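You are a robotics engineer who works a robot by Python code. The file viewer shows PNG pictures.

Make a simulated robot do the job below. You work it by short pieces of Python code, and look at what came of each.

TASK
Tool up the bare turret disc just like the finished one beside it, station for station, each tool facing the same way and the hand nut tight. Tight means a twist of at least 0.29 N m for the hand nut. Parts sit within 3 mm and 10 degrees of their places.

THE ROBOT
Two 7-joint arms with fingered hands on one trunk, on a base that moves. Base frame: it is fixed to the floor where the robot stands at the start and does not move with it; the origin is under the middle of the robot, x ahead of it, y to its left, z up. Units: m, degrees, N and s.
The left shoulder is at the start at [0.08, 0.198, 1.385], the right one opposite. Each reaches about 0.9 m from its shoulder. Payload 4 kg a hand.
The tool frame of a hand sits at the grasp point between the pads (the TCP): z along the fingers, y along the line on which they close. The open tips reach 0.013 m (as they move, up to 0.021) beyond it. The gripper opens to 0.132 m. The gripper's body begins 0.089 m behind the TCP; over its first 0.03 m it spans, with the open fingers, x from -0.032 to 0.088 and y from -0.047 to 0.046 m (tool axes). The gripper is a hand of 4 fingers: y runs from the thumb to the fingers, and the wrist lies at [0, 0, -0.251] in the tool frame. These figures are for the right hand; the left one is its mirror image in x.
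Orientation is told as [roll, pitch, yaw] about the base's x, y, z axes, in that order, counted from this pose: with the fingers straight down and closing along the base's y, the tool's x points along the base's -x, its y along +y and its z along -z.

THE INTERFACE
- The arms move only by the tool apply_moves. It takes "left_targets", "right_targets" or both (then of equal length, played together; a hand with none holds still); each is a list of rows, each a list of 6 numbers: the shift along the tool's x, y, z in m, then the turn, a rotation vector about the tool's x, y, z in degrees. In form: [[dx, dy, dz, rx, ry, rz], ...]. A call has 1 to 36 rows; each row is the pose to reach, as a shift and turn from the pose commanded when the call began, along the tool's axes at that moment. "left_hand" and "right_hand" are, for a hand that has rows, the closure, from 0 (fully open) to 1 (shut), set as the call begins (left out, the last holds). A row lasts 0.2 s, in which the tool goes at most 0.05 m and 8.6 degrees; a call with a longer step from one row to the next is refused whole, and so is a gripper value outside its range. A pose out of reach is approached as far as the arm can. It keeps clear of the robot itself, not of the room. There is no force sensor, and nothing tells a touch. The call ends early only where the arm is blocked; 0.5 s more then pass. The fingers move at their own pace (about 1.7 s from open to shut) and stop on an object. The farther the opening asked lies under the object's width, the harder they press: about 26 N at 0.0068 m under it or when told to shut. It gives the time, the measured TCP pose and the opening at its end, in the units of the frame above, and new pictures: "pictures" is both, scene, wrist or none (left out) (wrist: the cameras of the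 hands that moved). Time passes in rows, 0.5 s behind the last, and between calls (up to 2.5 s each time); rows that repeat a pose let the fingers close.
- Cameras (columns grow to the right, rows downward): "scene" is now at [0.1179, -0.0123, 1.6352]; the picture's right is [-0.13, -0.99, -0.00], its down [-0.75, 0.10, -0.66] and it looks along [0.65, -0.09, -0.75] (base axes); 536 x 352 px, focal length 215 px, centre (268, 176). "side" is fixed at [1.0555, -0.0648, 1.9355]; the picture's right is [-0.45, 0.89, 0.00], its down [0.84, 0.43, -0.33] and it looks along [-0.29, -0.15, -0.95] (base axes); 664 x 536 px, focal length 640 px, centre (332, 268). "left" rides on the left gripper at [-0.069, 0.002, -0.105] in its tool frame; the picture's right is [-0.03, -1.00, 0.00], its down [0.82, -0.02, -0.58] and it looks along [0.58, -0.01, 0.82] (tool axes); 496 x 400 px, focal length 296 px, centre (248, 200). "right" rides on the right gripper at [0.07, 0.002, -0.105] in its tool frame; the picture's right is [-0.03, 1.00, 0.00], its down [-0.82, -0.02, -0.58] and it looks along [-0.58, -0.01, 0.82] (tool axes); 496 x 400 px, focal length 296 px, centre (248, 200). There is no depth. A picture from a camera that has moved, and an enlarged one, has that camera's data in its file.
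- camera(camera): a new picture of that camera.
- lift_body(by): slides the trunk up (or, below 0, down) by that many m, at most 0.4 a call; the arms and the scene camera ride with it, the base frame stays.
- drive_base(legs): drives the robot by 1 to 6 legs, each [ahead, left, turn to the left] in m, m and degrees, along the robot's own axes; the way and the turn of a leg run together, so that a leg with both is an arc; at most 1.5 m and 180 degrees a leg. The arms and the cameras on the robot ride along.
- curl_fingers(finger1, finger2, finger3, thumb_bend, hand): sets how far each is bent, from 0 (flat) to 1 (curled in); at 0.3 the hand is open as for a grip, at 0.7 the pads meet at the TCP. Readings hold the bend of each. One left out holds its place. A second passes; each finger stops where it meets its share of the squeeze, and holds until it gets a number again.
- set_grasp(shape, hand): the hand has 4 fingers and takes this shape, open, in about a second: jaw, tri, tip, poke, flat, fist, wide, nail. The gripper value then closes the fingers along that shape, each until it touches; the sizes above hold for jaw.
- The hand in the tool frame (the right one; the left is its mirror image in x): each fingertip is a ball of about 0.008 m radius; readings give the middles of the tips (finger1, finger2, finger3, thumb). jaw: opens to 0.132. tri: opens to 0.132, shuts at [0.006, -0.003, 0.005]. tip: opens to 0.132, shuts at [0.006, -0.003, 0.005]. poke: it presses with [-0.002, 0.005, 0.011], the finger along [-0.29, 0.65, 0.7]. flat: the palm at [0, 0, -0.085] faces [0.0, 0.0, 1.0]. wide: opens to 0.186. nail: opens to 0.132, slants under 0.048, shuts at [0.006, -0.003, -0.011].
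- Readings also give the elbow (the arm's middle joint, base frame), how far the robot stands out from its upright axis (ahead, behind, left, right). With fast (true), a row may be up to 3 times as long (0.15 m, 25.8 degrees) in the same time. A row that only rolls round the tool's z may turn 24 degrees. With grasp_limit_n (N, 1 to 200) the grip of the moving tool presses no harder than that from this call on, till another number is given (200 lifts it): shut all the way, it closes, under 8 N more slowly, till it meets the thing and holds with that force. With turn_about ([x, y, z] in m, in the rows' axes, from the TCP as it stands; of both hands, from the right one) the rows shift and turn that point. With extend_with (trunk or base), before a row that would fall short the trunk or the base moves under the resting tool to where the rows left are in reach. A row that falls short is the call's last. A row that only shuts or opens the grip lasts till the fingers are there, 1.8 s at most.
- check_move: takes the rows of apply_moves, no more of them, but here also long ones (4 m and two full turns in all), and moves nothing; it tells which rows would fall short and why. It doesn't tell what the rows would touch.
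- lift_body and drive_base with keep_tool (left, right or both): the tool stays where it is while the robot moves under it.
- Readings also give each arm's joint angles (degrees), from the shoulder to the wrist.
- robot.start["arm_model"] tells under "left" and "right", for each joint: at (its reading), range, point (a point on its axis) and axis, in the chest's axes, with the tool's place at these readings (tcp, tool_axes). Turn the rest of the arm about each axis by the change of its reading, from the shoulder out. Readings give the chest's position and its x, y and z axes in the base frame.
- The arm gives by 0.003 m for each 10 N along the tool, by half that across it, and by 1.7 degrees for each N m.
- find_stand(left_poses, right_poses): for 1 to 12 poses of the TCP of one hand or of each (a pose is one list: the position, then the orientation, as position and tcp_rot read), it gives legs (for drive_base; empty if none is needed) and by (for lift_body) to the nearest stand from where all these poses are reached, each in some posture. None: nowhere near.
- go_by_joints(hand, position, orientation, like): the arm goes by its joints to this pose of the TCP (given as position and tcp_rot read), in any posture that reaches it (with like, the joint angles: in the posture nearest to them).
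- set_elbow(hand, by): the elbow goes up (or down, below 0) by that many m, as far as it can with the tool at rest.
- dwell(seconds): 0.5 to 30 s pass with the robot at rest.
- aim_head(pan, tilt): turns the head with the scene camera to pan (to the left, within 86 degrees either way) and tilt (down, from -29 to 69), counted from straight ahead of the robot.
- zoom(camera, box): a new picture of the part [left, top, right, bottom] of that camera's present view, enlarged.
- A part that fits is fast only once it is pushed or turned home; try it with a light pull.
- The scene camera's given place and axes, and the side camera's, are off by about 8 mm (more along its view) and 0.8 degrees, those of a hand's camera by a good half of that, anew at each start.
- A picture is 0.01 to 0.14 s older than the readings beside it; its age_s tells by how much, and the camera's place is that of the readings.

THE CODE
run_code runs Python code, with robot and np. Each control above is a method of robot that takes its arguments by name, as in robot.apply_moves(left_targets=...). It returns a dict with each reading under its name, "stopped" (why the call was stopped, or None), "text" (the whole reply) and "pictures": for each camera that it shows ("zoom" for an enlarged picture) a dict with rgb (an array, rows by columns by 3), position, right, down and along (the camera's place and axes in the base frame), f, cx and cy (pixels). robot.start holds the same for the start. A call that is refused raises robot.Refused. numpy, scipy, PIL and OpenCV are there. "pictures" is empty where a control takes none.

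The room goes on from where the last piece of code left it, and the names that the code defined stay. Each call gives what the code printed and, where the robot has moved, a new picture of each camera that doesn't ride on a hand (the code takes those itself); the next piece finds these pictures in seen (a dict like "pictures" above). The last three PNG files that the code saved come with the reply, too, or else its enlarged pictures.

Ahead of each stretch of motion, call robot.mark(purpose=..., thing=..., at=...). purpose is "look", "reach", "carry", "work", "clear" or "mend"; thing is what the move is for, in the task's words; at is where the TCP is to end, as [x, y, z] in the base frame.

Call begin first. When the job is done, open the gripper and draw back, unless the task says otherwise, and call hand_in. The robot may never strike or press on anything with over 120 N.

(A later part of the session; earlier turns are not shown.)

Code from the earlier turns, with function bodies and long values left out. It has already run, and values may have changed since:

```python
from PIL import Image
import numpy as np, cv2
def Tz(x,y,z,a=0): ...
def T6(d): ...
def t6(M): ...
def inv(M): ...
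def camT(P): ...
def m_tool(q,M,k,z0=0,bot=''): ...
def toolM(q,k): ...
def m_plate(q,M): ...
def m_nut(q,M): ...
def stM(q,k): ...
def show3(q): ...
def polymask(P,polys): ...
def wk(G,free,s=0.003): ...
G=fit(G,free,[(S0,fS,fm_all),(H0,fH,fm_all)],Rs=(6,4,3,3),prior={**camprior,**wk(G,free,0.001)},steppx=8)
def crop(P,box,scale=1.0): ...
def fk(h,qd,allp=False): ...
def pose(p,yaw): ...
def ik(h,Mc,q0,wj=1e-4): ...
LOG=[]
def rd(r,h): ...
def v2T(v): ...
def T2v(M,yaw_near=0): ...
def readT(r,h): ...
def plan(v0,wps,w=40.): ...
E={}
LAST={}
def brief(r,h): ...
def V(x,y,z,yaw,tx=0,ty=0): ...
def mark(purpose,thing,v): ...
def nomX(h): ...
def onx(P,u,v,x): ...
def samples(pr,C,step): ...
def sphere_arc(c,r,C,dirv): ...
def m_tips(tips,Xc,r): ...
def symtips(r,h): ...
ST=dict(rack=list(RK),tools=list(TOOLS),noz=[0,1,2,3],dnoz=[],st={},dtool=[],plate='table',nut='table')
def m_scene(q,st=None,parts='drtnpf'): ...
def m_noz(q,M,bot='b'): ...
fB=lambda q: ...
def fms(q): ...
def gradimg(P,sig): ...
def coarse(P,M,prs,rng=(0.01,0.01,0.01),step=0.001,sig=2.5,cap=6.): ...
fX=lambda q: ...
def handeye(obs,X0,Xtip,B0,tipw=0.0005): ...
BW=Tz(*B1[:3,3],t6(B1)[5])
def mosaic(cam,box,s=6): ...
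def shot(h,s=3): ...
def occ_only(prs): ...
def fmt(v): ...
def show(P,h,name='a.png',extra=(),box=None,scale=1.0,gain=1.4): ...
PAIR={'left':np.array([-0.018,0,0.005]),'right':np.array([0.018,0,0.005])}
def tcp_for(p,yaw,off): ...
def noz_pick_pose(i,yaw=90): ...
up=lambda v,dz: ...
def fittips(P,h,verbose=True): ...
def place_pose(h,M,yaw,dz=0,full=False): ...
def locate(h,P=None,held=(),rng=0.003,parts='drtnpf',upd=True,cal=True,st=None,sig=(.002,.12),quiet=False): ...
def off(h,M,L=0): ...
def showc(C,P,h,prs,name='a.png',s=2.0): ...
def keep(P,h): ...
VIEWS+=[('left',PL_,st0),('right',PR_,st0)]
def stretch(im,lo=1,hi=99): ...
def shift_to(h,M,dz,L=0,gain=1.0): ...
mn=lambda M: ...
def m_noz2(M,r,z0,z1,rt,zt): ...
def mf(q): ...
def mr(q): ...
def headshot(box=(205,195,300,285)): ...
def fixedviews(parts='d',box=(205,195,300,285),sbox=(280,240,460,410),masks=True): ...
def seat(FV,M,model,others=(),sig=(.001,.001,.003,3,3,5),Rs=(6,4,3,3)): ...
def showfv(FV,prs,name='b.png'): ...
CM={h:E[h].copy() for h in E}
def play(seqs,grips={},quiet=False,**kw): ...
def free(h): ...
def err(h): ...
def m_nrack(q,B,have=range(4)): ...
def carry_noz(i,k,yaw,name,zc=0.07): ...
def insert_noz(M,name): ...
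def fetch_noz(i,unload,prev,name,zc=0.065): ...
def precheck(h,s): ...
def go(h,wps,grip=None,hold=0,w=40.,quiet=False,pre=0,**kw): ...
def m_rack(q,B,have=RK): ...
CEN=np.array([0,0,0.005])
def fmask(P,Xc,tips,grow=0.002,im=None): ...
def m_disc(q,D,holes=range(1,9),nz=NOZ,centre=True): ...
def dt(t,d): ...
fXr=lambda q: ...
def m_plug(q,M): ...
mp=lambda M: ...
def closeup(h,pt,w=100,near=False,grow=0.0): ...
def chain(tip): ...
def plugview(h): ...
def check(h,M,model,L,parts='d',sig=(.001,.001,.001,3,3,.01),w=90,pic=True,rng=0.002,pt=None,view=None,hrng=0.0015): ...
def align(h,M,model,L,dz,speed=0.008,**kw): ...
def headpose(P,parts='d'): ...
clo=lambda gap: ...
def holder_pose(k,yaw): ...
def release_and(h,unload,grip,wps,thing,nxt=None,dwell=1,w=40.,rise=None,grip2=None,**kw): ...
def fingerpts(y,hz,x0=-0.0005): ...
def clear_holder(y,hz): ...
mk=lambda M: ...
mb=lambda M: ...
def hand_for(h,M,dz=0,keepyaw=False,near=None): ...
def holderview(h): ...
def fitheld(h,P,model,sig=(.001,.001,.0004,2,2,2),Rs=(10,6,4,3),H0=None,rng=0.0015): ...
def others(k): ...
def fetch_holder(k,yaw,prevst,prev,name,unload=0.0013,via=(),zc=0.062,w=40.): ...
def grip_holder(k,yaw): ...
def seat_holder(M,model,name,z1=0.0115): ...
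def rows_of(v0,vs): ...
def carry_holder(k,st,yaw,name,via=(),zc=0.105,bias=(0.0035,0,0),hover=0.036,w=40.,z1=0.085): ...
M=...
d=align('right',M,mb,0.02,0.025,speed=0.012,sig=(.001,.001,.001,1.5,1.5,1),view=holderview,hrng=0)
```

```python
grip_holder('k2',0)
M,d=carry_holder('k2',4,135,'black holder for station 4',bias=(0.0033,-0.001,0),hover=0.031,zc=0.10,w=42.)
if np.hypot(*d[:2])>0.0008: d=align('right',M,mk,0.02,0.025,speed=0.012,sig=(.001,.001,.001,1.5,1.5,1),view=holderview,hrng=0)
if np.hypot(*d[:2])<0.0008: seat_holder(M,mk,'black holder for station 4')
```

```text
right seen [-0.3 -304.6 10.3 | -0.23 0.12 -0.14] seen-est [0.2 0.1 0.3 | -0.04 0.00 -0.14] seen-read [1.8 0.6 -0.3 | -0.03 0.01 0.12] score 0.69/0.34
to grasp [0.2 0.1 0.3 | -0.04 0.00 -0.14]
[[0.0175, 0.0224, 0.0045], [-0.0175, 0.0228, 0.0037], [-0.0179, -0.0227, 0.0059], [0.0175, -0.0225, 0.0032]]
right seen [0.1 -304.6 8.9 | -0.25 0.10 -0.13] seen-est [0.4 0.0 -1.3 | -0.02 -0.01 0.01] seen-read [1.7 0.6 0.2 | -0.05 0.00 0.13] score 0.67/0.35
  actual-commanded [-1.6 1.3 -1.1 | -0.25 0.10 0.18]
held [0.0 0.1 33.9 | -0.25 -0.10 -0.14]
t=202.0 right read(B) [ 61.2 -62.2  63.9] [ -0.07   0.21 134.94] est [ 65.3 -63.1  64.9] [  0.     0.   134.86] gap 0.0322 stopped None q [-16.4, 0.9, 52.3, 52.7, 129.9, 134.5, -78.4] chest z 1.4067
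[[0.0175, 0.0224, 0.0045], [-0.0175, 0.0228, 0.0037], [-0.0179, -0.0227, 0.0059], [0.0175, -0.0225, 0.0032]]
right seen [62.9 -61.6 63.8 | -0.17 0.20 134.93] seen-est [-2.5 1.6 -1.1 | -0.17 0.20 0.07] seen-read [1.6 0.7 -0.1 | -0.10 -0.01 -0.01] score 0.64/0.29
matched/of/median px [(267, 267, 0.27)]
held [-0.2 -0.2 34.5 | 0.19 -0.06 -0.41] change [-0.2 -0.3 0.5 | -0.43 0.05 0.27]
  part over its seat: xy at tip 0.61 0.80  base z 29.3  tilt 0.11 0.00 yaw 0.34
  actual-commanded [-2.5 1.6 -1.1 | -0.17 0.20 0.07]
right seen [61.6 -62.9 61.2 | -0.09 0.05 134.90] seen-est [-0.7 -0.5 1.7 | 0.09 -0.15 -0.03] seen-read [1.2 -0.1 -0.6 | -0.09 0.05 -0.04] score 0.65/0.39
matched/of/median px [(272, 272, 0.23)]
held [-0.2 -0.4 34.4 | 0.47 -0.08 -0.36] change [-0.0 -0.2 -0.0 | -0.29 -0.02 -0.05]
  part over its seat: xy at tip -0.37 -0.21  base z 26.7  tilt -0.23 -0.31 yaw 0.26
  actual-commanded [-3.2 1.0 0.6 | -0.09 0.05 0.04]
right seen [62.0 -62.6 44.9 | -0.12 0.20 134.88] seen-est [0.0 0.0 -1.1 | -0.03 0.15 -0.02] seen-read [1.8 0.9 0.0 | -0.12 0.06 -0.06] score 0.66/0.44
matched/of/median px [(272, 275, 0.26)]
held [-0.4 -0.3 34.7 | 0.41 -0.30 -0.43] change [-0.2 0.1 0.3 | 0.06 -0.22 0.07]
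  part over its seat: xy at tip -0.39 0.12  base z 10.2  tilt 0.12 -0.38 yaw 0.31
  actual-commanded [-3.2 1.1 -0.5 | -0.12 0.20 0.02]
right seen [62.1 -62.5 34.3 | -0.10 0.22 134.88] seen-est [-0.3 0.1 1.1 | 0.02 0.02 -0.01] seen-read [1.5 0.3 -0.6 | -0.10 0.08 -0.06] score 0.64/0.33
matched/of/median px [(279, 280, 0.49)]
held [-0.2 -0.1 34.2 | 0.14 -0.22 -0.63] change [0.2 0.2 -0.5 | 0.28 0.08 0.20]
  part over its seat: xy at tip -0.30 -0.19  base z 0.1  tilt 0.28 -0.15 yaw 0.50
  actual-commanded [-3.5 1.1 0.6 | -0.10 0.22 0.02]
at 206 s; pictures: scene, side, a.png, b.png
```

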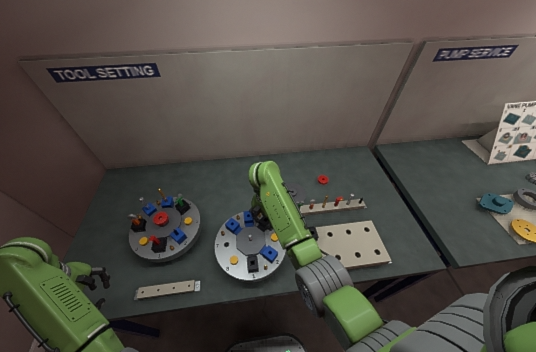

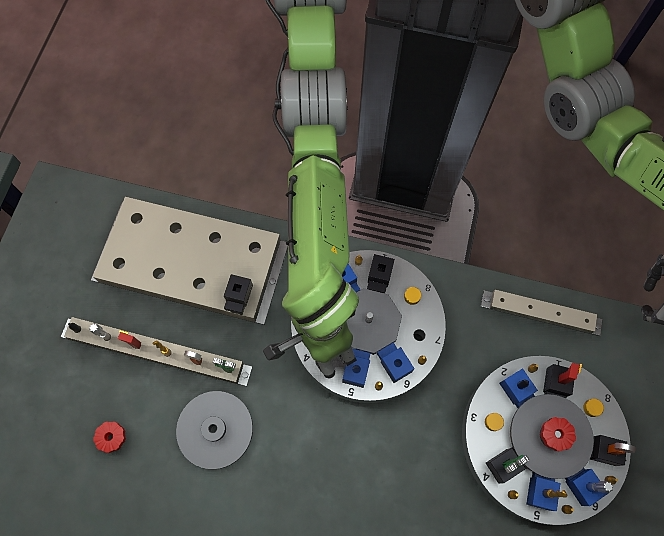

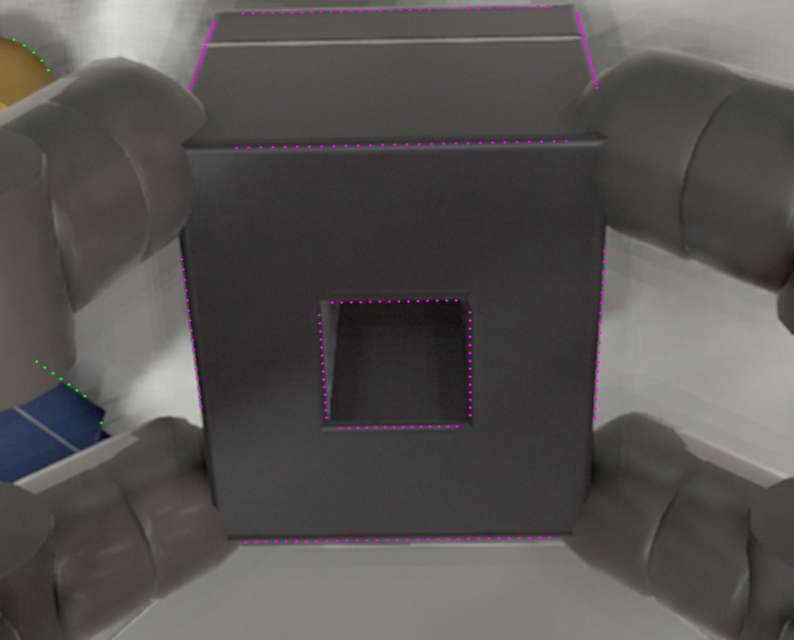

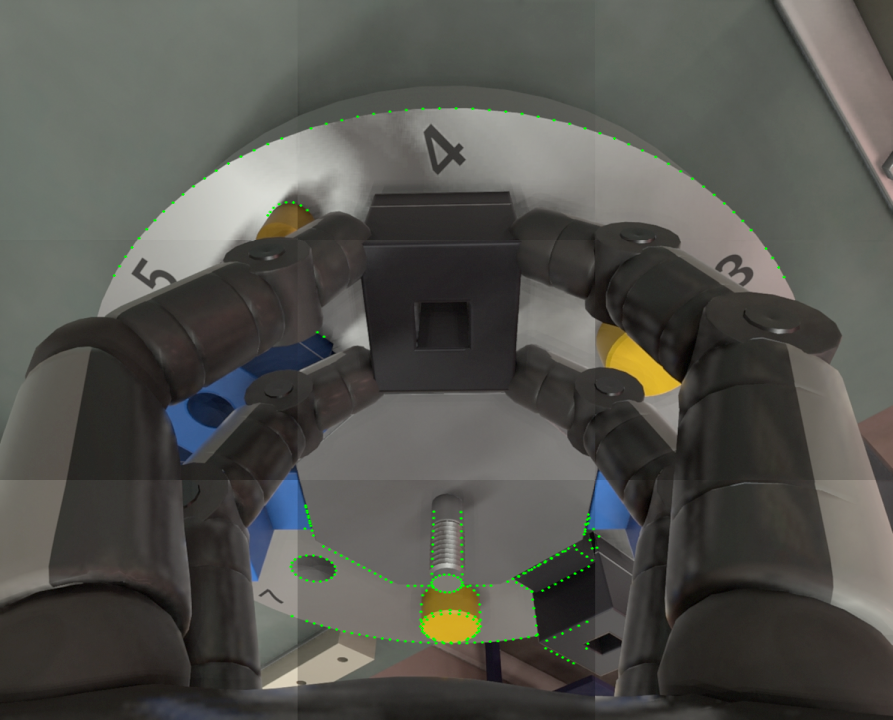

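```python
import inspect
fetch_holder('k1',180,4,'black holder for station 4','black holder for station 7',unload=0.0013,zc=0.066)
print(fmt(E['right']), ST['st'][4])
```

```text
t=210.5 right read(B) [  -4.7 -230.3   22.6] [ -0.     0.3  180.04] est [  -0.5 -229.8   23. ] [  0.   0. 180.] gap 0.0454 stopped None q [5.5, -23.3, 66.0, 57.9, 135.8, 125.6, -139.6] chest z 1.406
matched/of/median px [(409, 431, 0.64)]
right seen [-2.3 -229.0 22.4 | 0.04 0.26 180.00] seen-est [-1.7 0.7 -0.6 | 0.04 0.26 0.00] seen-read [2.4 1.3 -0.2 | 0.04 -0.04 -0.03] score 0.71/0.25
  actual-commanded [-1.7 0.7 -0.6 | 0.04 0.26 0.00]
matched/of/median px [(973, 974, 0.29)]
matched/of/median px [(1784, 1798, 0.23)]
matched/of/median px [(228, 229, 0.38), (540, 545, 0.39)]
  off its seat by [-0.4 -0.0 0.3 | -0.51 0.53 0.32]
[-2.3 -229.0 22.4 | 0.04 0.26 180.00] [-0.0004 -0.      0.0003 -0.5141  0.5338  0.3236]
at 210 s; pictures: scene, side, a.png, b.png
```

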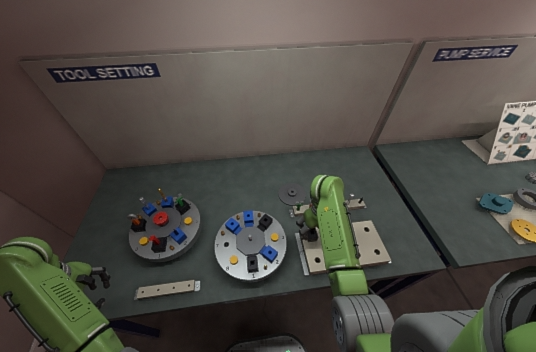

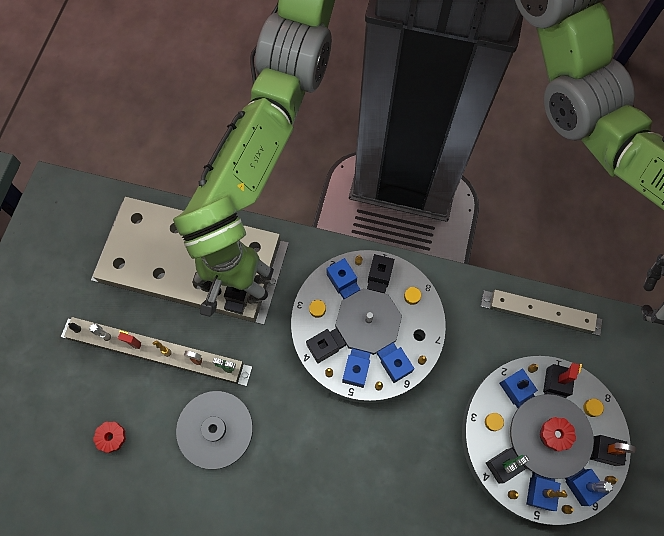

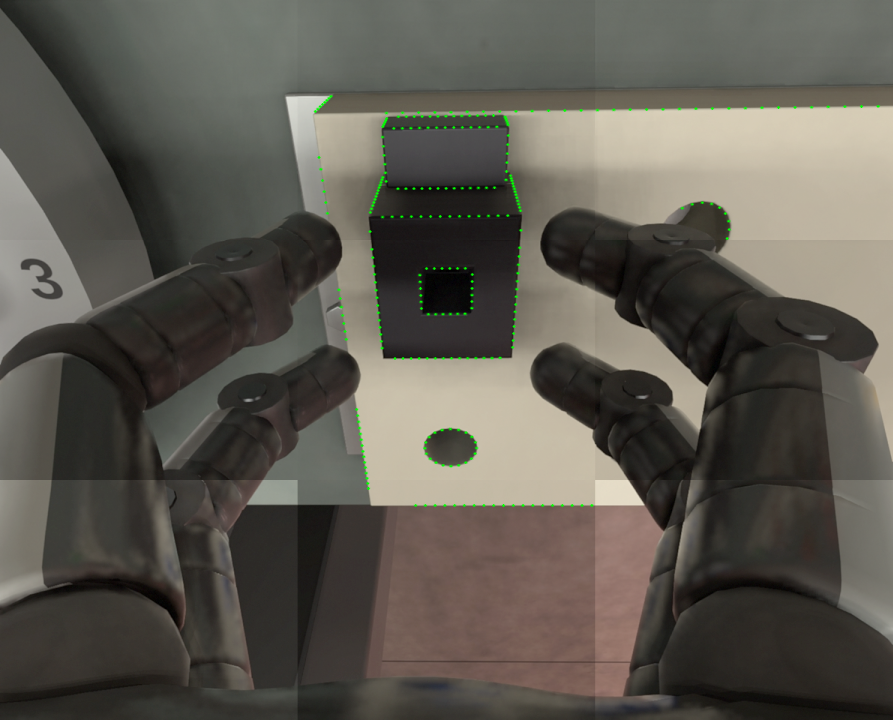

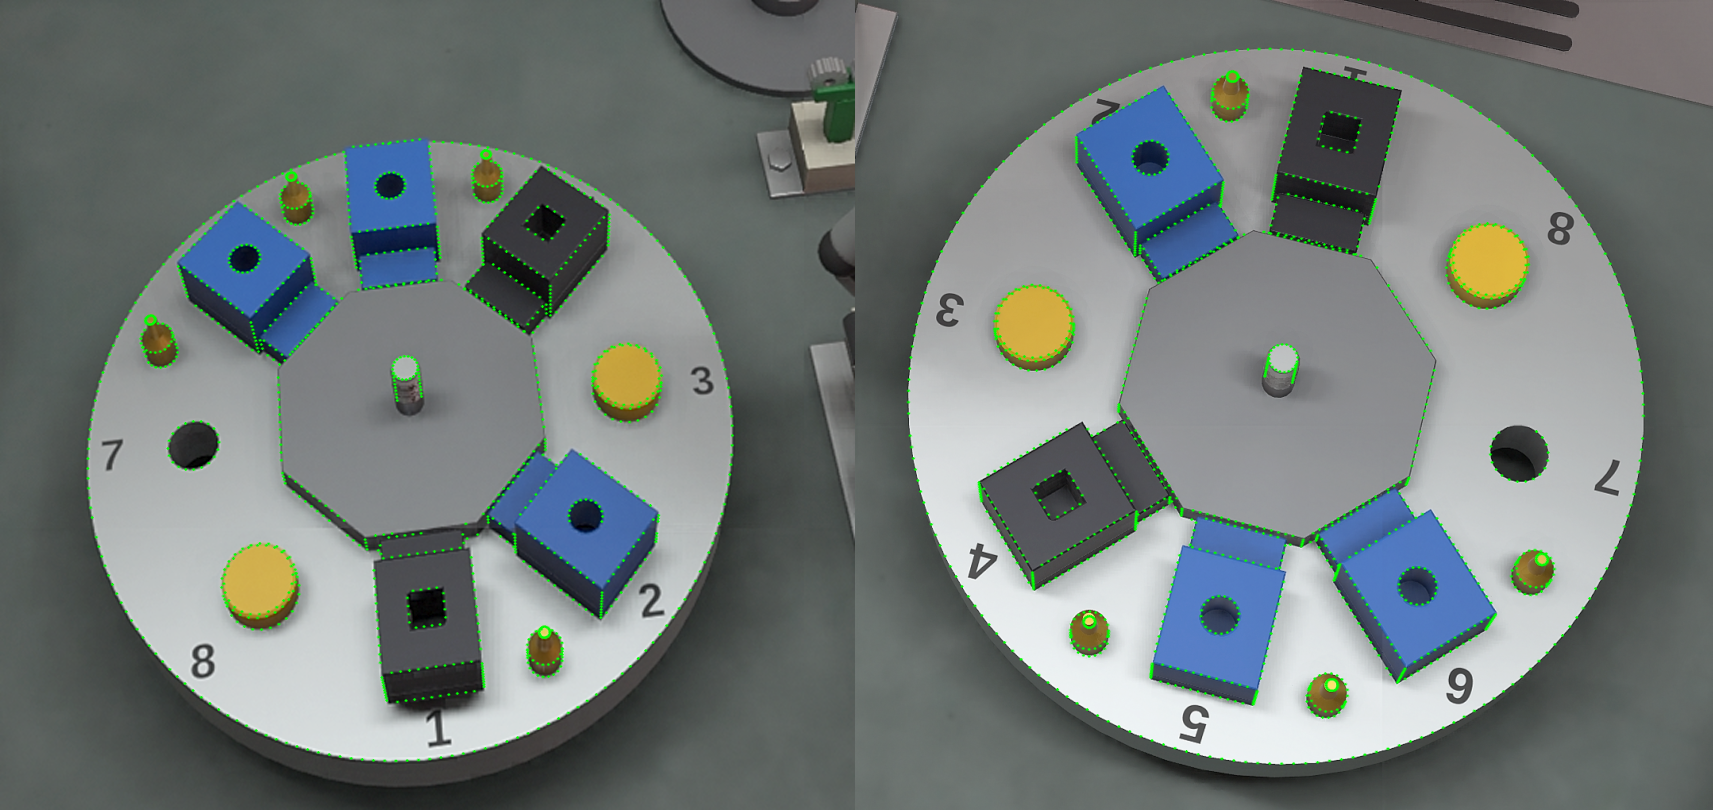

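```python
grip_holder('k1',180)
M,d=carry_holder('k1',7,90,'black holder for station 7',bias=(0.004,-0.001,0),hover=0.031,zc=0.122,z1=0.105,w=42.)
```

```text
right seen [-0.2 -229.7 10.3 | 0.05 0.29 179.96] seen-est [0.3 0.0 0.3 | 0.01 0.02 -0.04] seen-read [1.9 0.4 0.1 | 0.05 -0.01 -0.08] score 0.71/0.41
to grasp [0.3 0.0 0.3 | 0.01 0.02 -0.04]
[[0.0177, 0.0236, 0.0047], [-0.0176, 0.0222, 0.0053], [-0.0176, -0.0236, 0.0051], [0.018, -0.023, 0.0034]]
right seen [0.0 -229.9 9.0 | 0.04 0.25 179.98] seen-est [0.2 -0.2 -1.3 | -0.00 -0.04 0.02] seen-read [3.1 1.0 0.6 | 0.04 -0.05 -0.05] score 0.70/0.39
  actual-commanded [-1.2 0.6 -1.6 | 0.04 0.25 -0.01]
held [0.1 -0.1 34.0 | 0.39 0.07 179.98]
t=218.5 right read(B) [-0.9 87.5 62.2] [-0.    0.3  90.14] est [ 3.9 86.8 65. ] [ 0.    0.   89.98] gap 0.0314 stopped None q [-36.2, 13.4, 27.5, 70.2, 122.5, 144.7, -21.3] chest z 1.406
[[0.0177, 0.0236, 0.0047], [-0.0183, 0.0218, 0.0051], [-0.0176, -0.0236, 0.0051], [0.018, -0.023, 0.0034]]
right seen [-0.4 87.7 65.3 | -0.04 0.25 90.22] seen-est [-4.3 0.9 0.2 | -0.04 0.25 0.24] seen-read [0.5 0.2 3.1 | -0.03 -0.05 0.08] score 0.69/0.22
matched/of/median px [(261, 290, 0.34)]
held [-0.4 -0.2 34.5 | -0.62 -0.21 179.72] change [-0.4 -0.1 0.4 | 0.18 0.64 0.26]
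  part over its seat: xy at tip -0.34 0.26  base z 30.8  tilt 0.12 -0.36 yaw 0.50
  actual-commanded [-4.3 0.9 0.2 | -0.04 0.25 0.24]
at 219 s; pictures: scene, side, a.png, b.png
```

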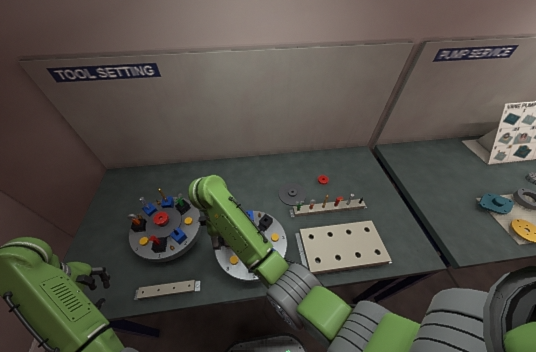

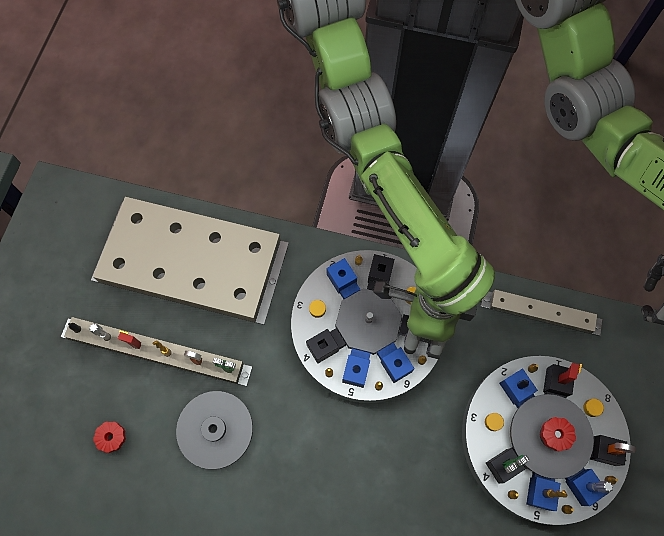

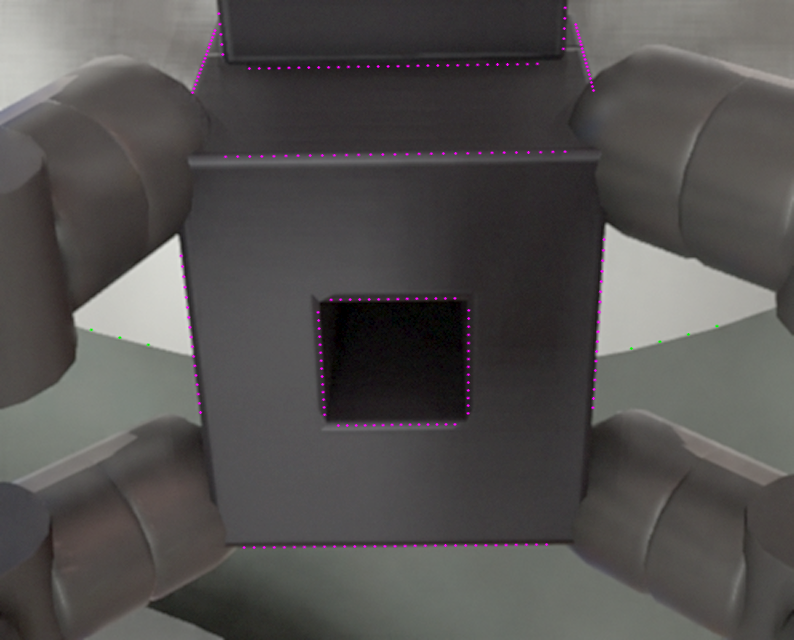

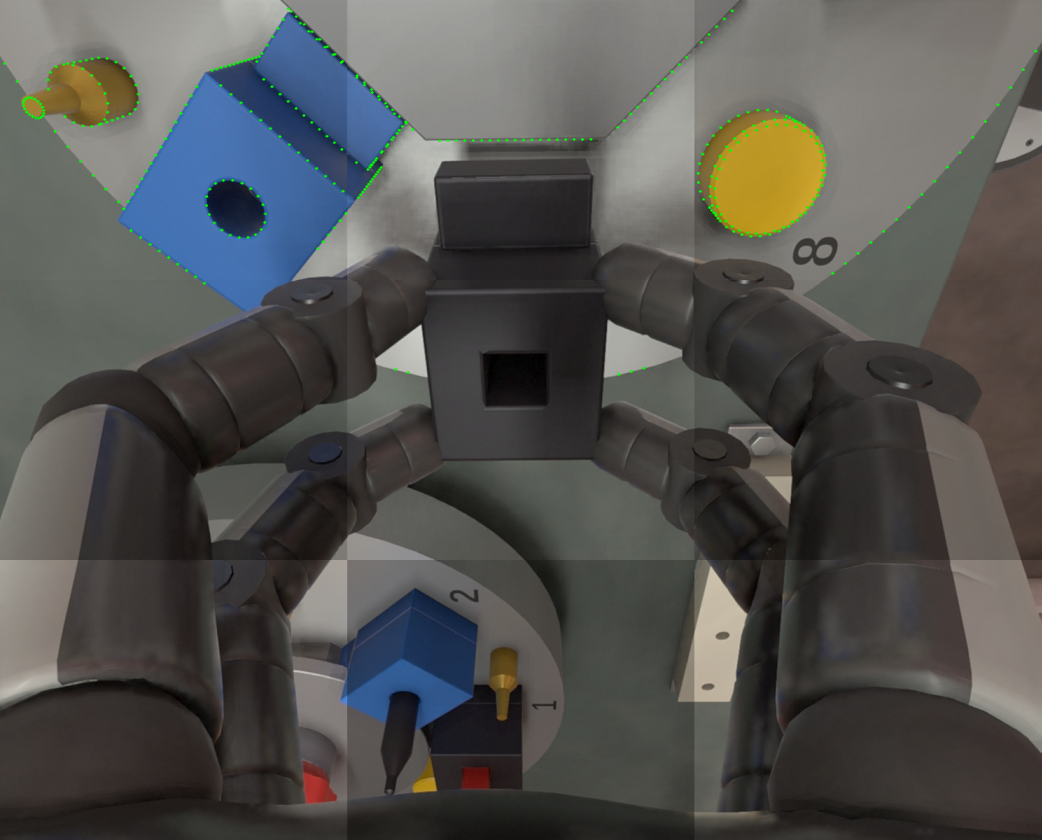

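```python
seat_holder(M,mk,'black holder for station 7')
print(fmt(E['right']),fmt(CM['right']))
```

```text
right seen [0.1 87.7 45.2 | 0.04 0.23 90.23] seen-est [0.2 0.3 -0.8 | 0.08 -0.02 0.01] seen-read [0.0 0.9 0.0 | -0.06 -0.07 -0.00] score 0.69/0.38
matched/of/median px [(259, 289, 0.26)]
held [-0.2 -0.3 34.4 | -0.27 -0.29 179.87] change [0.2 -0.0 -0.1 | 0.05 -0.22 -0.16]
  part over its seat: xy at tip 0.22 0.10  base z 10.8  tilt 0.05 -0.21 yaw 0.36
  actual-commanded [-4.2 1.1 -0.6 | 0.04 0.23 0.26]
right seen [-0.2 87.5 34.1 | 0.12 0.13 90.22] seen-est [-0.1 -0.2 1.2 | 0.08 -0.10 -0.01] seen-read [0.5 -0.4 -0.2 | 0.02 0.03 -0.02] score 0.68/0.28
matched/of/median px [(259, 281, 0.32)]
held [-0.6 -0.5 34.4 | 0.63 1.10 -179.80] change [-0.4 -0.2 0.1 | 0.52 0.23 -0.32]
  part over its seat: xy at tip 0.16 0.21  base z -0.4  tilt -0.57 -0.52 yaw 0.02
  actual-commanded [-4.3 0.9 0.6 | 0.12 0.13 0.24]
[-0.2 87.5 34.1 | 0.12 0.13 90.22] [4.1 86.6 33.4 | 0.00 0.00 89.98]
at 222 s; pictures: scene, side, a.png, b.png
```

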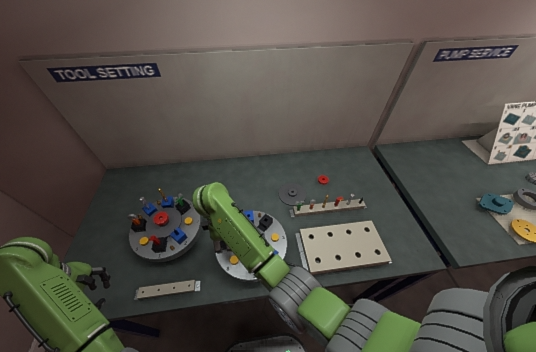

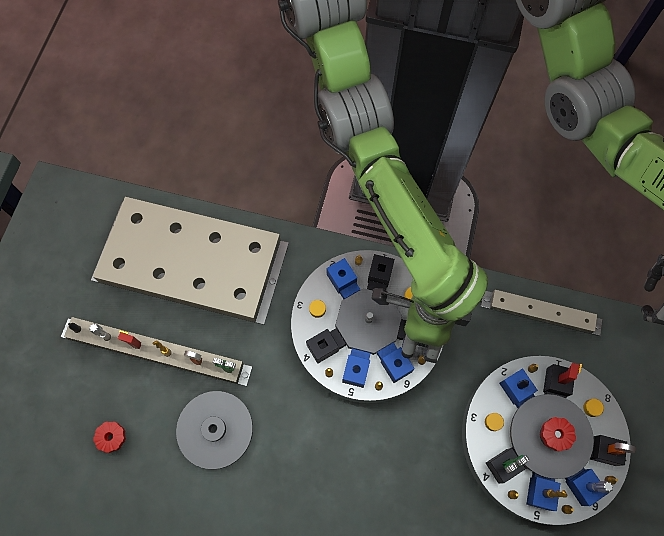

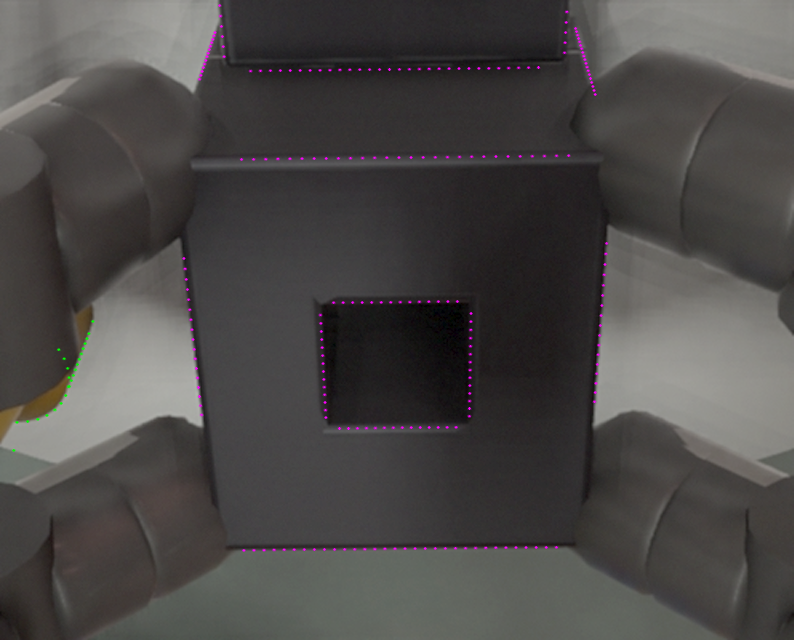

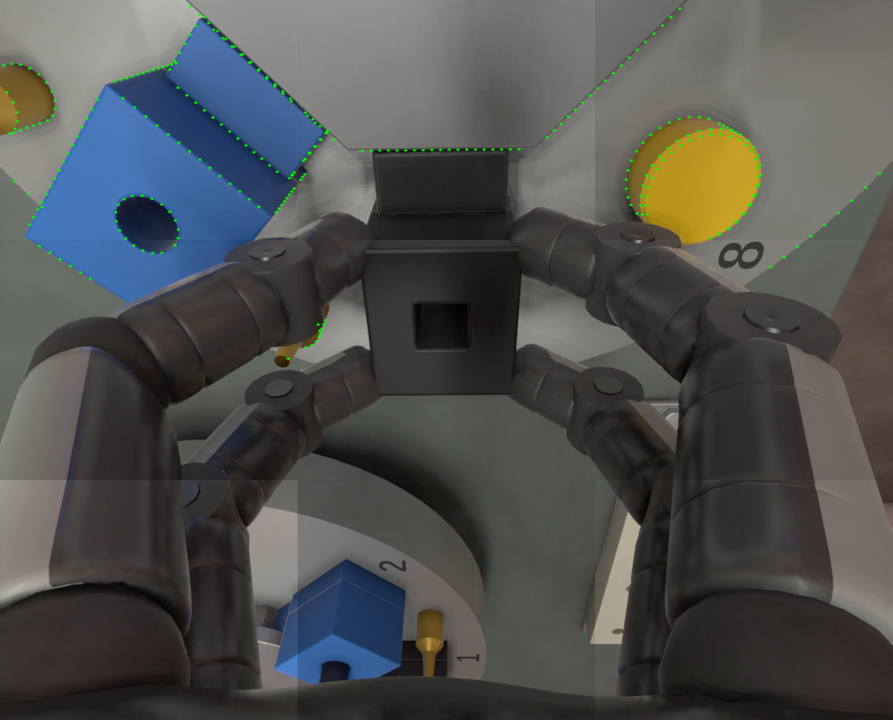

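```python
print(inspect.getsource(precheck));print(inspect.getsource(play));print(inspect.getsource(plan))
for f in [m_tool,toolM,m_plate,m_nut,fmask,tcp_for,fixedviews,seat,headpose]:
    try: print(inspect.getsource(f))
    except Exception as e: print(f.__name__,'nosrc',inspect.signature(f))
print({k:(np.round(v,4) if not isinstance(v,(str,dict)) else v) for k,v in G.items()})
print(PAIR,CEN);print(LAST['r']['text'])
from PIL import Image;Image.fromarray(seen['side']['rgb'][:8,:8]).save('a.png')
```

```text
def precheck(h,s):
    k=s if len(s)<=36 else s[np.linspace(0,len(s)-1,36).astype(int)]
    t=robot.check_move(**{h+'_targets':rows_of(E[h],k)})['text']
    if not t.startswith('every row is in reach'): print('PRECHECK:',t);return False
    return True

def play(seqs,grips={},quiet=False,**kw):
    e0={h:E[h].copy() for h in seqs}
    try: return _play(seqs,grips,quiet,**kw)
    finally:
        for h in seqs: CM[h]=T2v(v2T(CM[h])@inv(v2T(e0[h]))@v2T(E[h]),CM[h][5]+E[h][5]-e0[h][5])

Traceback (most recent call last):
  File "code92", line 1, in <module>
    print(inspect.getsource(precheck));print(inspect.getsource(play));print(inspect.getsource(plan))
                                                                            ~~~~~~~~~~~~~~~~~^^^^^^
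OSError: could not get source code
at 222 s; pictures: none, as the robot has not moved
```

```python
print({k:(np.round(v,4).tolist() if not isinstance(v,(str,dict)) else v) for k,v in G.items()})
print(PAIR,CEN);print(LAST['r']['text'])
from PIL import Image;Image.fromarray(seen['side']['rgb'][:8,:8]).save('a.png')
```

```text
{'D': [0.7869, -0.1264, 0.8973, 12.168], 'dS': [0.0027, -0.0008, -0.0083, 0.3039, 0.1258, 0.0391], 'dH': [0.0022, 0.0002, 0.0111, -0.3314, 0.3692, 0.2894], 'Rd': 0.1298, 'hd': 0.0337, 'Ro': 0.0518, 'ho': 0.0151, 'rs': 0.0049, 'hs': 0.0461, 'Rh': 0.0879, 'rh': 0.0102, 'Rn': 0.1089, 'rn': 0.0032, 'hx0': -0.0209, 'hx1': 0.0199, 'hw': 0.018, 'hh': 0.0339, 'fx': 0.035, 'fw': 0.0158, 'fh': 0.0135, 'rb': 0.0063, 'sb': 0.0066, 'rp': 0.0139, 'hp': 0.0129, 'rk': [-0.0899, -0.2298, -0.025, 0.0054], 'px': 0.0899, 'py': 0.0749, 'rkb': [-0.0358, 0.1259, -0.2603, 0.0359, 0.03], 'ts': 0.0057, 'tr': 0.0059, 'green': [0.0338, 0.0155, 0.0056, 0.0415, 0.01, 0.0493, 0.0089, 0.0036], 'orange': [0.0347, 0.0455, 0.0139, 0.0038, -0.0001, -0.0001], 'drill': [0.0238, 0.075], 'red': [0.035, 0.0495, 0.0169], 'reamer': [0.0225, 0.038, 0.066, 0.0079], 'cdrill': [0.024, 0.037], 'tk': [0.1298, -0.2099, -0.0339], 'tp': 0.0549, 'tkb': [-0.0179, 0.018, -0.2924, 0.0181], 'noz': [0.0064, 0.0139, 0.002, 0.0298], 'nk': [-0.1098, 0.2197, -0.0397], 'np': 0.0499, 'nkb': [-0.0158, 0.016, -0.0159, 0.1655], 'plate': [0.0635, 0.0048, 0.0195, 0.0187, 0.0075], 'nut': [0.0249, 0.0169, 0.0075], 'PL': [0.23, -0.2067, -0.0582], 'NU': [0.2856, -0.3692, -0.0582], 'F': [0.1099, 0.3196, 0.0002, -0.0248], 'tdz': -0.0016, 'Fpz': 0.0167, 'Fnz': 0.0371}
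{'left': array([-0.018,  0.   ,  0.005]), 'right': array([0.018, 0.   , 0.005])} [0.    0.    0.005]
time: 221.8
left_position: [0.5705, 0.2718, 0.9785]
left_tcp_rot: [-0.2, -0.2, 102.6]
left_finger_gap: 0.0245
left_shape: tip
left_bend: [0.63, 0.63, 0.63, 0.63]
left_fingertips: [[-0.0188, 0.0198, 0.0049], [0.0182, 0.0205, 0.0051], [0.0177, -0.0199, 0.005], [-0.0189, -0.0204, 0.005]]
left_joint angles: [43.0, -27.4, 63.8, 77.0, 119.3, 148.6, -103.9]
left_elbow: [0.4012, 0.0269, 1.1437]
right_position: [0.7729, -0.0436, 0.9334]
right_tcp_rot: [0.1, -0.1, 102.8]
right_finger_gap: 0.0318
right_shape: tri
right_bend: [0.61, 0.61, 0.61, 0.6]
right_fingertips: [[0.0177, 0.0236, 0.0047], [-0.0169, 0.0225, 0.0047], [-0.0176, -0.0236, 0.0051], [0.0182, -0.0217, 0.004]]
right_joint angles: [-36.1, 14.5, 22.0, 70.7, 128.7, 136.5, -15.4]
right_elbow: [0.5757, -0.2746, 1.1303]
right joints allow a turn about the tool's z of: [190.0, -160.0]
trunk travel left (down, up): [-0.816, 0.024]
robot x, y, heading: [0.342, -0.2314, 12.5]
stands out: [0.528, 0.275, 0.531, 0.29]
chest position: [0.3406, -0.2253, 1.4045]
chest axes: [[0.9754, 0.2203, -0.002], [-0.2203, 0.9754, -0.0019], [0.0015, 0.0023, 1.0]]
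head pan, tilt: [-7.7, 48.9]
at 222 s; pictures: a.png
```

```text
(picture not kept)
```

```python
def toolpose(k,yaw,z): return tcp_for(toolM(G,k)[:3,3]+[0,0,z],yaw,PAIR['right'])
def discpose(st,yaw,z): return tcp_for(stM(G,st)[:3,3]+[0,0,G['hh']+z],yaw,PAIR['right'])
SEQ=[('up',V(0,0.088,0.10,90)),('plate hi',V(0.23,-0.207,0.08,100)),('plate',V(0.23,-0.207,-0.038,100)),('plate hi',V(0.23,-0.207,0.11,100)),('stud hi',V(0,0,0.11,135)),('stud',V(0,0,0.037,135)),('nut hi',V(0.286,-0.369,0.1,170)),('nut',V(0.286,-0.369,-0.042,170)),('nut hi',V(0.286,-0.369,0.1,170)),
('stud 225',V(0,0,0.06,225)),('stud 120',V(0,0,0.06,120)),('stud 20',V(0,0,0.05,20)),('stud -80',V(0,0,0.05,-80)),
('orange',toolpose('orange',-90,0.02)),('o hi',V(0.1,-0.1,0.14,0)),('st7 hi',discpose(7,90,0.08)),('st7',discpose(7,90,0.02)),('o hi',V(0.1,-0.1,0.14,0)),('reamer',toolpose('reamer',-90,0.016)),('st6 hi',discpose(6,45,0.08)),('st6',discpose(6,45,0.016)),('drill',toolpose('drill',-90,0.016)),('st5',discpose(5,0,0.016)),('green',toolpose('green',-90,0.02)),('st4',discpose(4,-45,0.02)),('cdrill',toolpose('cdrill',90,0.016)),('st2',discpose(2,45,0.016)),('red',toolpose('red',90,0.02)),('st1',discpose(1,0,0.02))]
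def teststand(bx,by,dz=0,seq=SEQ):
    sh=np.array([bx+0.462,by,dz,0,0,0]);s=np.array([v-sh for n,v in seq])
    out=[]
    for i in range(0,len(s),1):
        pass
    # split so that the sum of the ways stays under the tool's limit
    i=0
    while i<len(s):
        j=i+1
        while j<len(s) and np.linalg.norm(np.diff(s[i:j+1,:3],axis=0),axis=1).sum()<2.8 and np.abs(np.diff(s[i:j+1,5])).sum()+abs(s[i,5]-E['right'][5])<660: j+=1
        t=robot.check_move(right_targets=rows_of(E['right'],s[i:j]))['text'];print([n for n,v in seq[i:j]],'\n   ',t[:600]);i=j
for b in [(-0.345,-0.14,0),(-0.345,-0.14,-0.04)]:
    print(b);teststand(*b)
Image.fromarray(seen['side']['rgb'][:8,:8]).save('a.png')
```

```text
(-0.345, -0.14, 0)
['up', 'plate hi', 'plate', 'plate hi', 'stud hi', 'stud', 'nut hi', 'nut', 'nut hi', 'stud 225', 'stud 120', 'stud 20', 'stud -80', 'orange'] 
    every row is in reach
right fingertips at the last pose, as now bent (base frame): [[0.854, -0.244, 0.885], [0.862, -0.279, 0.885], [0.817, -0.289, 0.885], [0.81, -0.254, 0.886]]
['o hi', 'st7 hi', 'st7', 'o hi', 'reamer', 'st6 hi', 'st6', 'drill'] 
    every row is in reach
right fingertips at the last pose, as now bent (base frame): [[0.866, -0.298, 0.881], [0.874, -0.333, 0.881], [0.829, -0.343, 0.881], [0.822, -0.308, 0.882]]
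['st5', 'green', 'st4', 'cdrill', 'st2', 'red', 'st1'] 
    every row is in reach
right fingertips at the last pose, as now bent (base frame): [[0.557, -0.015, 0.951], [0.592, -0.007, 0.951], [0.602, -0.052, 0.951], [0.567, -0.059, 0.952]]
(-0.345, -0.14, -0.04)
['up', 'plate hi', 'plate', 'plate hi', 'stud hi', 'stud', 'nut hi', 'nut', 'nut hi', 'stud 225', 'stud 120', 'stud 20', 'stud -80', 'orange'] 
    every row is in reach
right fingertips at the last pose, as now bent (base frame): [[0.854, -0.244, 0.925], [0.862, -0.279, 0.925], [0.817, -0.289, 0.925], [0.81, -0.254, 0.926]]
['o hi', 'st7 hi', 'st7', 'o hi', 'reamer', 'st6 hi', 'st6', 'drill'] 
    every row is in reach
right fingertips at the last pose, as now bent (base frame): [[0.866, -0.298, 0.921], [0.874, -0.333, 0.921], [0.829, -0.343, 0.921], [0.822, -0.308, 0.922]]
['st5', 'green', 'st4', 'cdrill', 'st2', 'red', 'st1'] 
    every row is in reach
right fingertips at the last pose, as now bent (base frame): [[0.557, -0.015, 0.991], [0.592, -0.007, 0.991], [0.602, -0.052, 0.991], [0.567, -0.059, 0.992]]
at 222 s; pictures: scene, side, a.png
```

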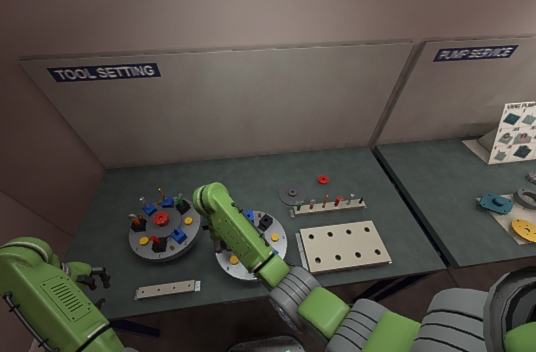

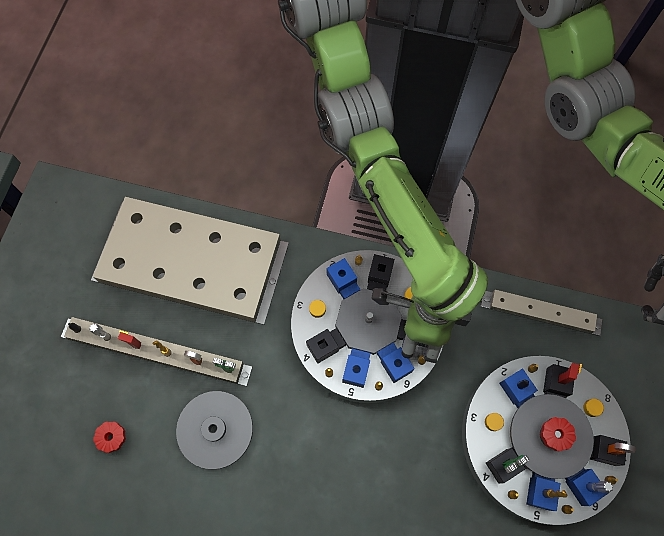

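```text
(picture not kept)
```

```python
ST['st'][7]=np.zeros(6)
r=release_and('right',0.0013,clo(0.040),lambda v:[(V(v[0],v[1],0.085,v[5]),0.12)],'black holder for station 7',dwell=2,rise=0.010,grip2=clo(0.044))
mark('reach','clamp plate',V(0.23,-0.2067,-0.038,90))
e0=T2v(inv(BW)@readT(r,'right'),90)
r=robot.drive_base(legs=[[0.117,-0.14,0]],keep_tool='left');LOG.append(r);LAST['r']=r
print(r['text'])
for h in ('left','right'):
    print(h,fmt(T2v(inv(BW)@readT(r,h),90)),fmt(E[h]))
Image.fromarray(seen['side']['rgb'][:8,:8]).save('a.png')
```

```text
t=224.4 right read(B) [-0.  87.3 83.8] [ 0.1   0.1  90.24] est [ 4.1 86.6 85. ] [ 0.    0.   89.98] gap 0.044 stopped None q [-36.2, 12.3, 32.0, 69.3, 118.3, 149.9, -25.6] chest z 1.4061
time: 228.8
left_position: [0.5707, 0.2719, 0.9787]
left_tcp_rot: [-0.2, -0.2, 102.6]
left_finger_gap: 0.0245
left_shape: tip
left_bend: [0.63, 0.63, 0.63, 0.63]
left_fingertips: [[-0.0188, 0.0198, 0.0049], [0.0182, 0.0205, 0.0051], [0.0177, -0.0199, 0.005], [-0.0189, -0.0204, 0.005]]
left_joint angles: [70.1, -16.2, 63.7, 62.9, 124.5, 142.3, -125.9]
left_elbow: [0.5344, -0.0265, 1.1582]
right_position: [0.9183, -0.154, 0.9838]
right_tcp_rot: [0.1, 0.0, 102.8]
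right_finger_gap: 0.044
right_shape: tri
right_bend: [0.57, 0.57, 0.57, 0.56]
right_fingertips: [[0.0183, 0.0298, 0.0056], [-0.0182, 0.0299, 0.0056], [-0.0171, -0.0293, 0.004], [0.0178, -0.0295, 0.0049]]
right_joint angles: [-36.1, 12.4, 32.0, 69.1, 118.3, 149.9, -25.7]
right_elbow: [0.7233, -0.3809, 1.1481]
trunk travel left (down, up): [-0.816, 0.024]
robot x, y, heading: [0.4849, -0.337, 12.9]
stands out: [0.531, 0.275, 0.671, 0.29]
chest position: [0.4849, -0.3352, 1.4056]
chest axes: [[0.9754, 0.2203, -0.0014], [-0.2203, 0.9754, -0.0018], [0.0009, 0.0021, 1.0]]
head pan, tilt: [-7.7, 48.9]
left [-129.5 439.8 79.6 | 0.20 -0.20 90.04] [-130.0 440.0 80.0 | 0.00 0.00 90.00]
right [117.2 -51.5 84.7 | -0.00 0.10 90.24] [4.1 86.6 85.0 | 0.00 0.00 89.98]
at 229 s; pictures: scene, side, a.png
```

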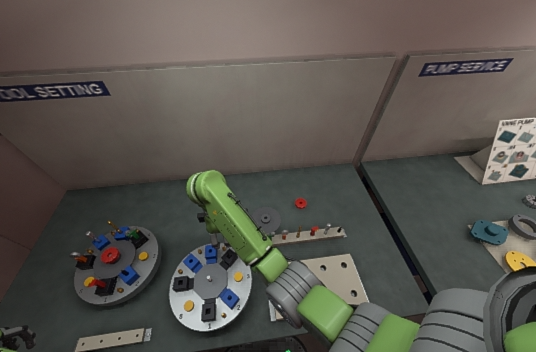

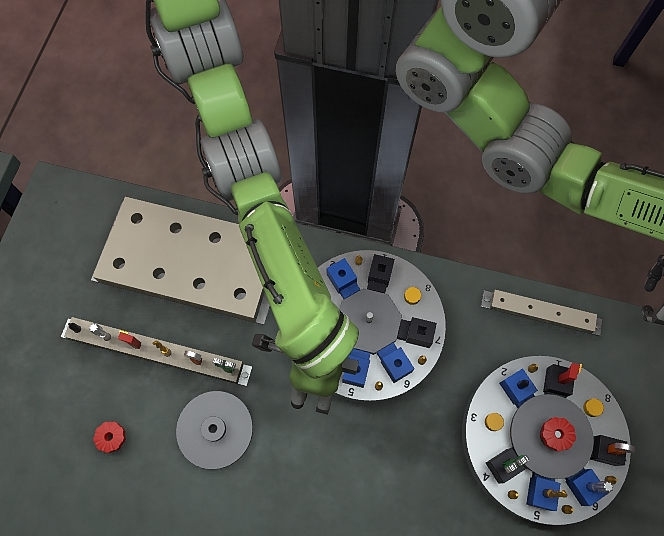

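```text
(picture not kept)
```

```python
v=T2v(inv(BW)@readT(r,'right'),90)
CM['right']=CM['right']+np.r_[v[:2]-e0[:2],0,0,0,0];E['right']=v.copy()
P=locate('right',parts='dp',rng=0.005);keep(P,'right');err('right');show(P,'right',scale=0.7)
Hh=headshot((160,235,260,340));Mh=headpose(Hh,'d');print(fmt(t6(Mh)))
Sv=mosaic('side',[280,240,460,410]);Sv['mask']=Sv['seam'];Ms=inv(Tz(*G['D']))@camT(Sv)@T6(G['dS'])
FV=[(Hh,Mh),(Sv,Ms)]
ST['st'][7]=seat(FV,stM(G,7),mk,others(7),sig=(.001,.001,.002,2,2,3));showfv(FV,m_scene(G,parts='d'))
print(len(VIEWS),type(VIEWS))
```

```text
matched/of/median px [(685, 714, 0.44)]
right seen [117.8 -51.3 84.1 | -0.07 0.03 90.21] seen-est [0.6 0.2 -0.5 | -0.07 -0.07 -0.03] seen-read [0.6 0.2 -0.5 | -0.07 -0.07 -0.03] score 0.73/0.31
  actual-commanded [-3.5 0.9 -0.9 | -0.07 0.03 0.23]
matched/of/median px [(1101, 1134, 0.32)]
[-217.5 -151.8 750.8 | -97.53 111.26 -41.62]
matched/of/median px [(231, 240, 0.32), (594, 596, 0.51)]
  off its seat by [0.6 0.0 0.1 | 0.48 -0.50 0.19]
80 <class 'list'>
at 229 s; pictures: a.png, b.png
```

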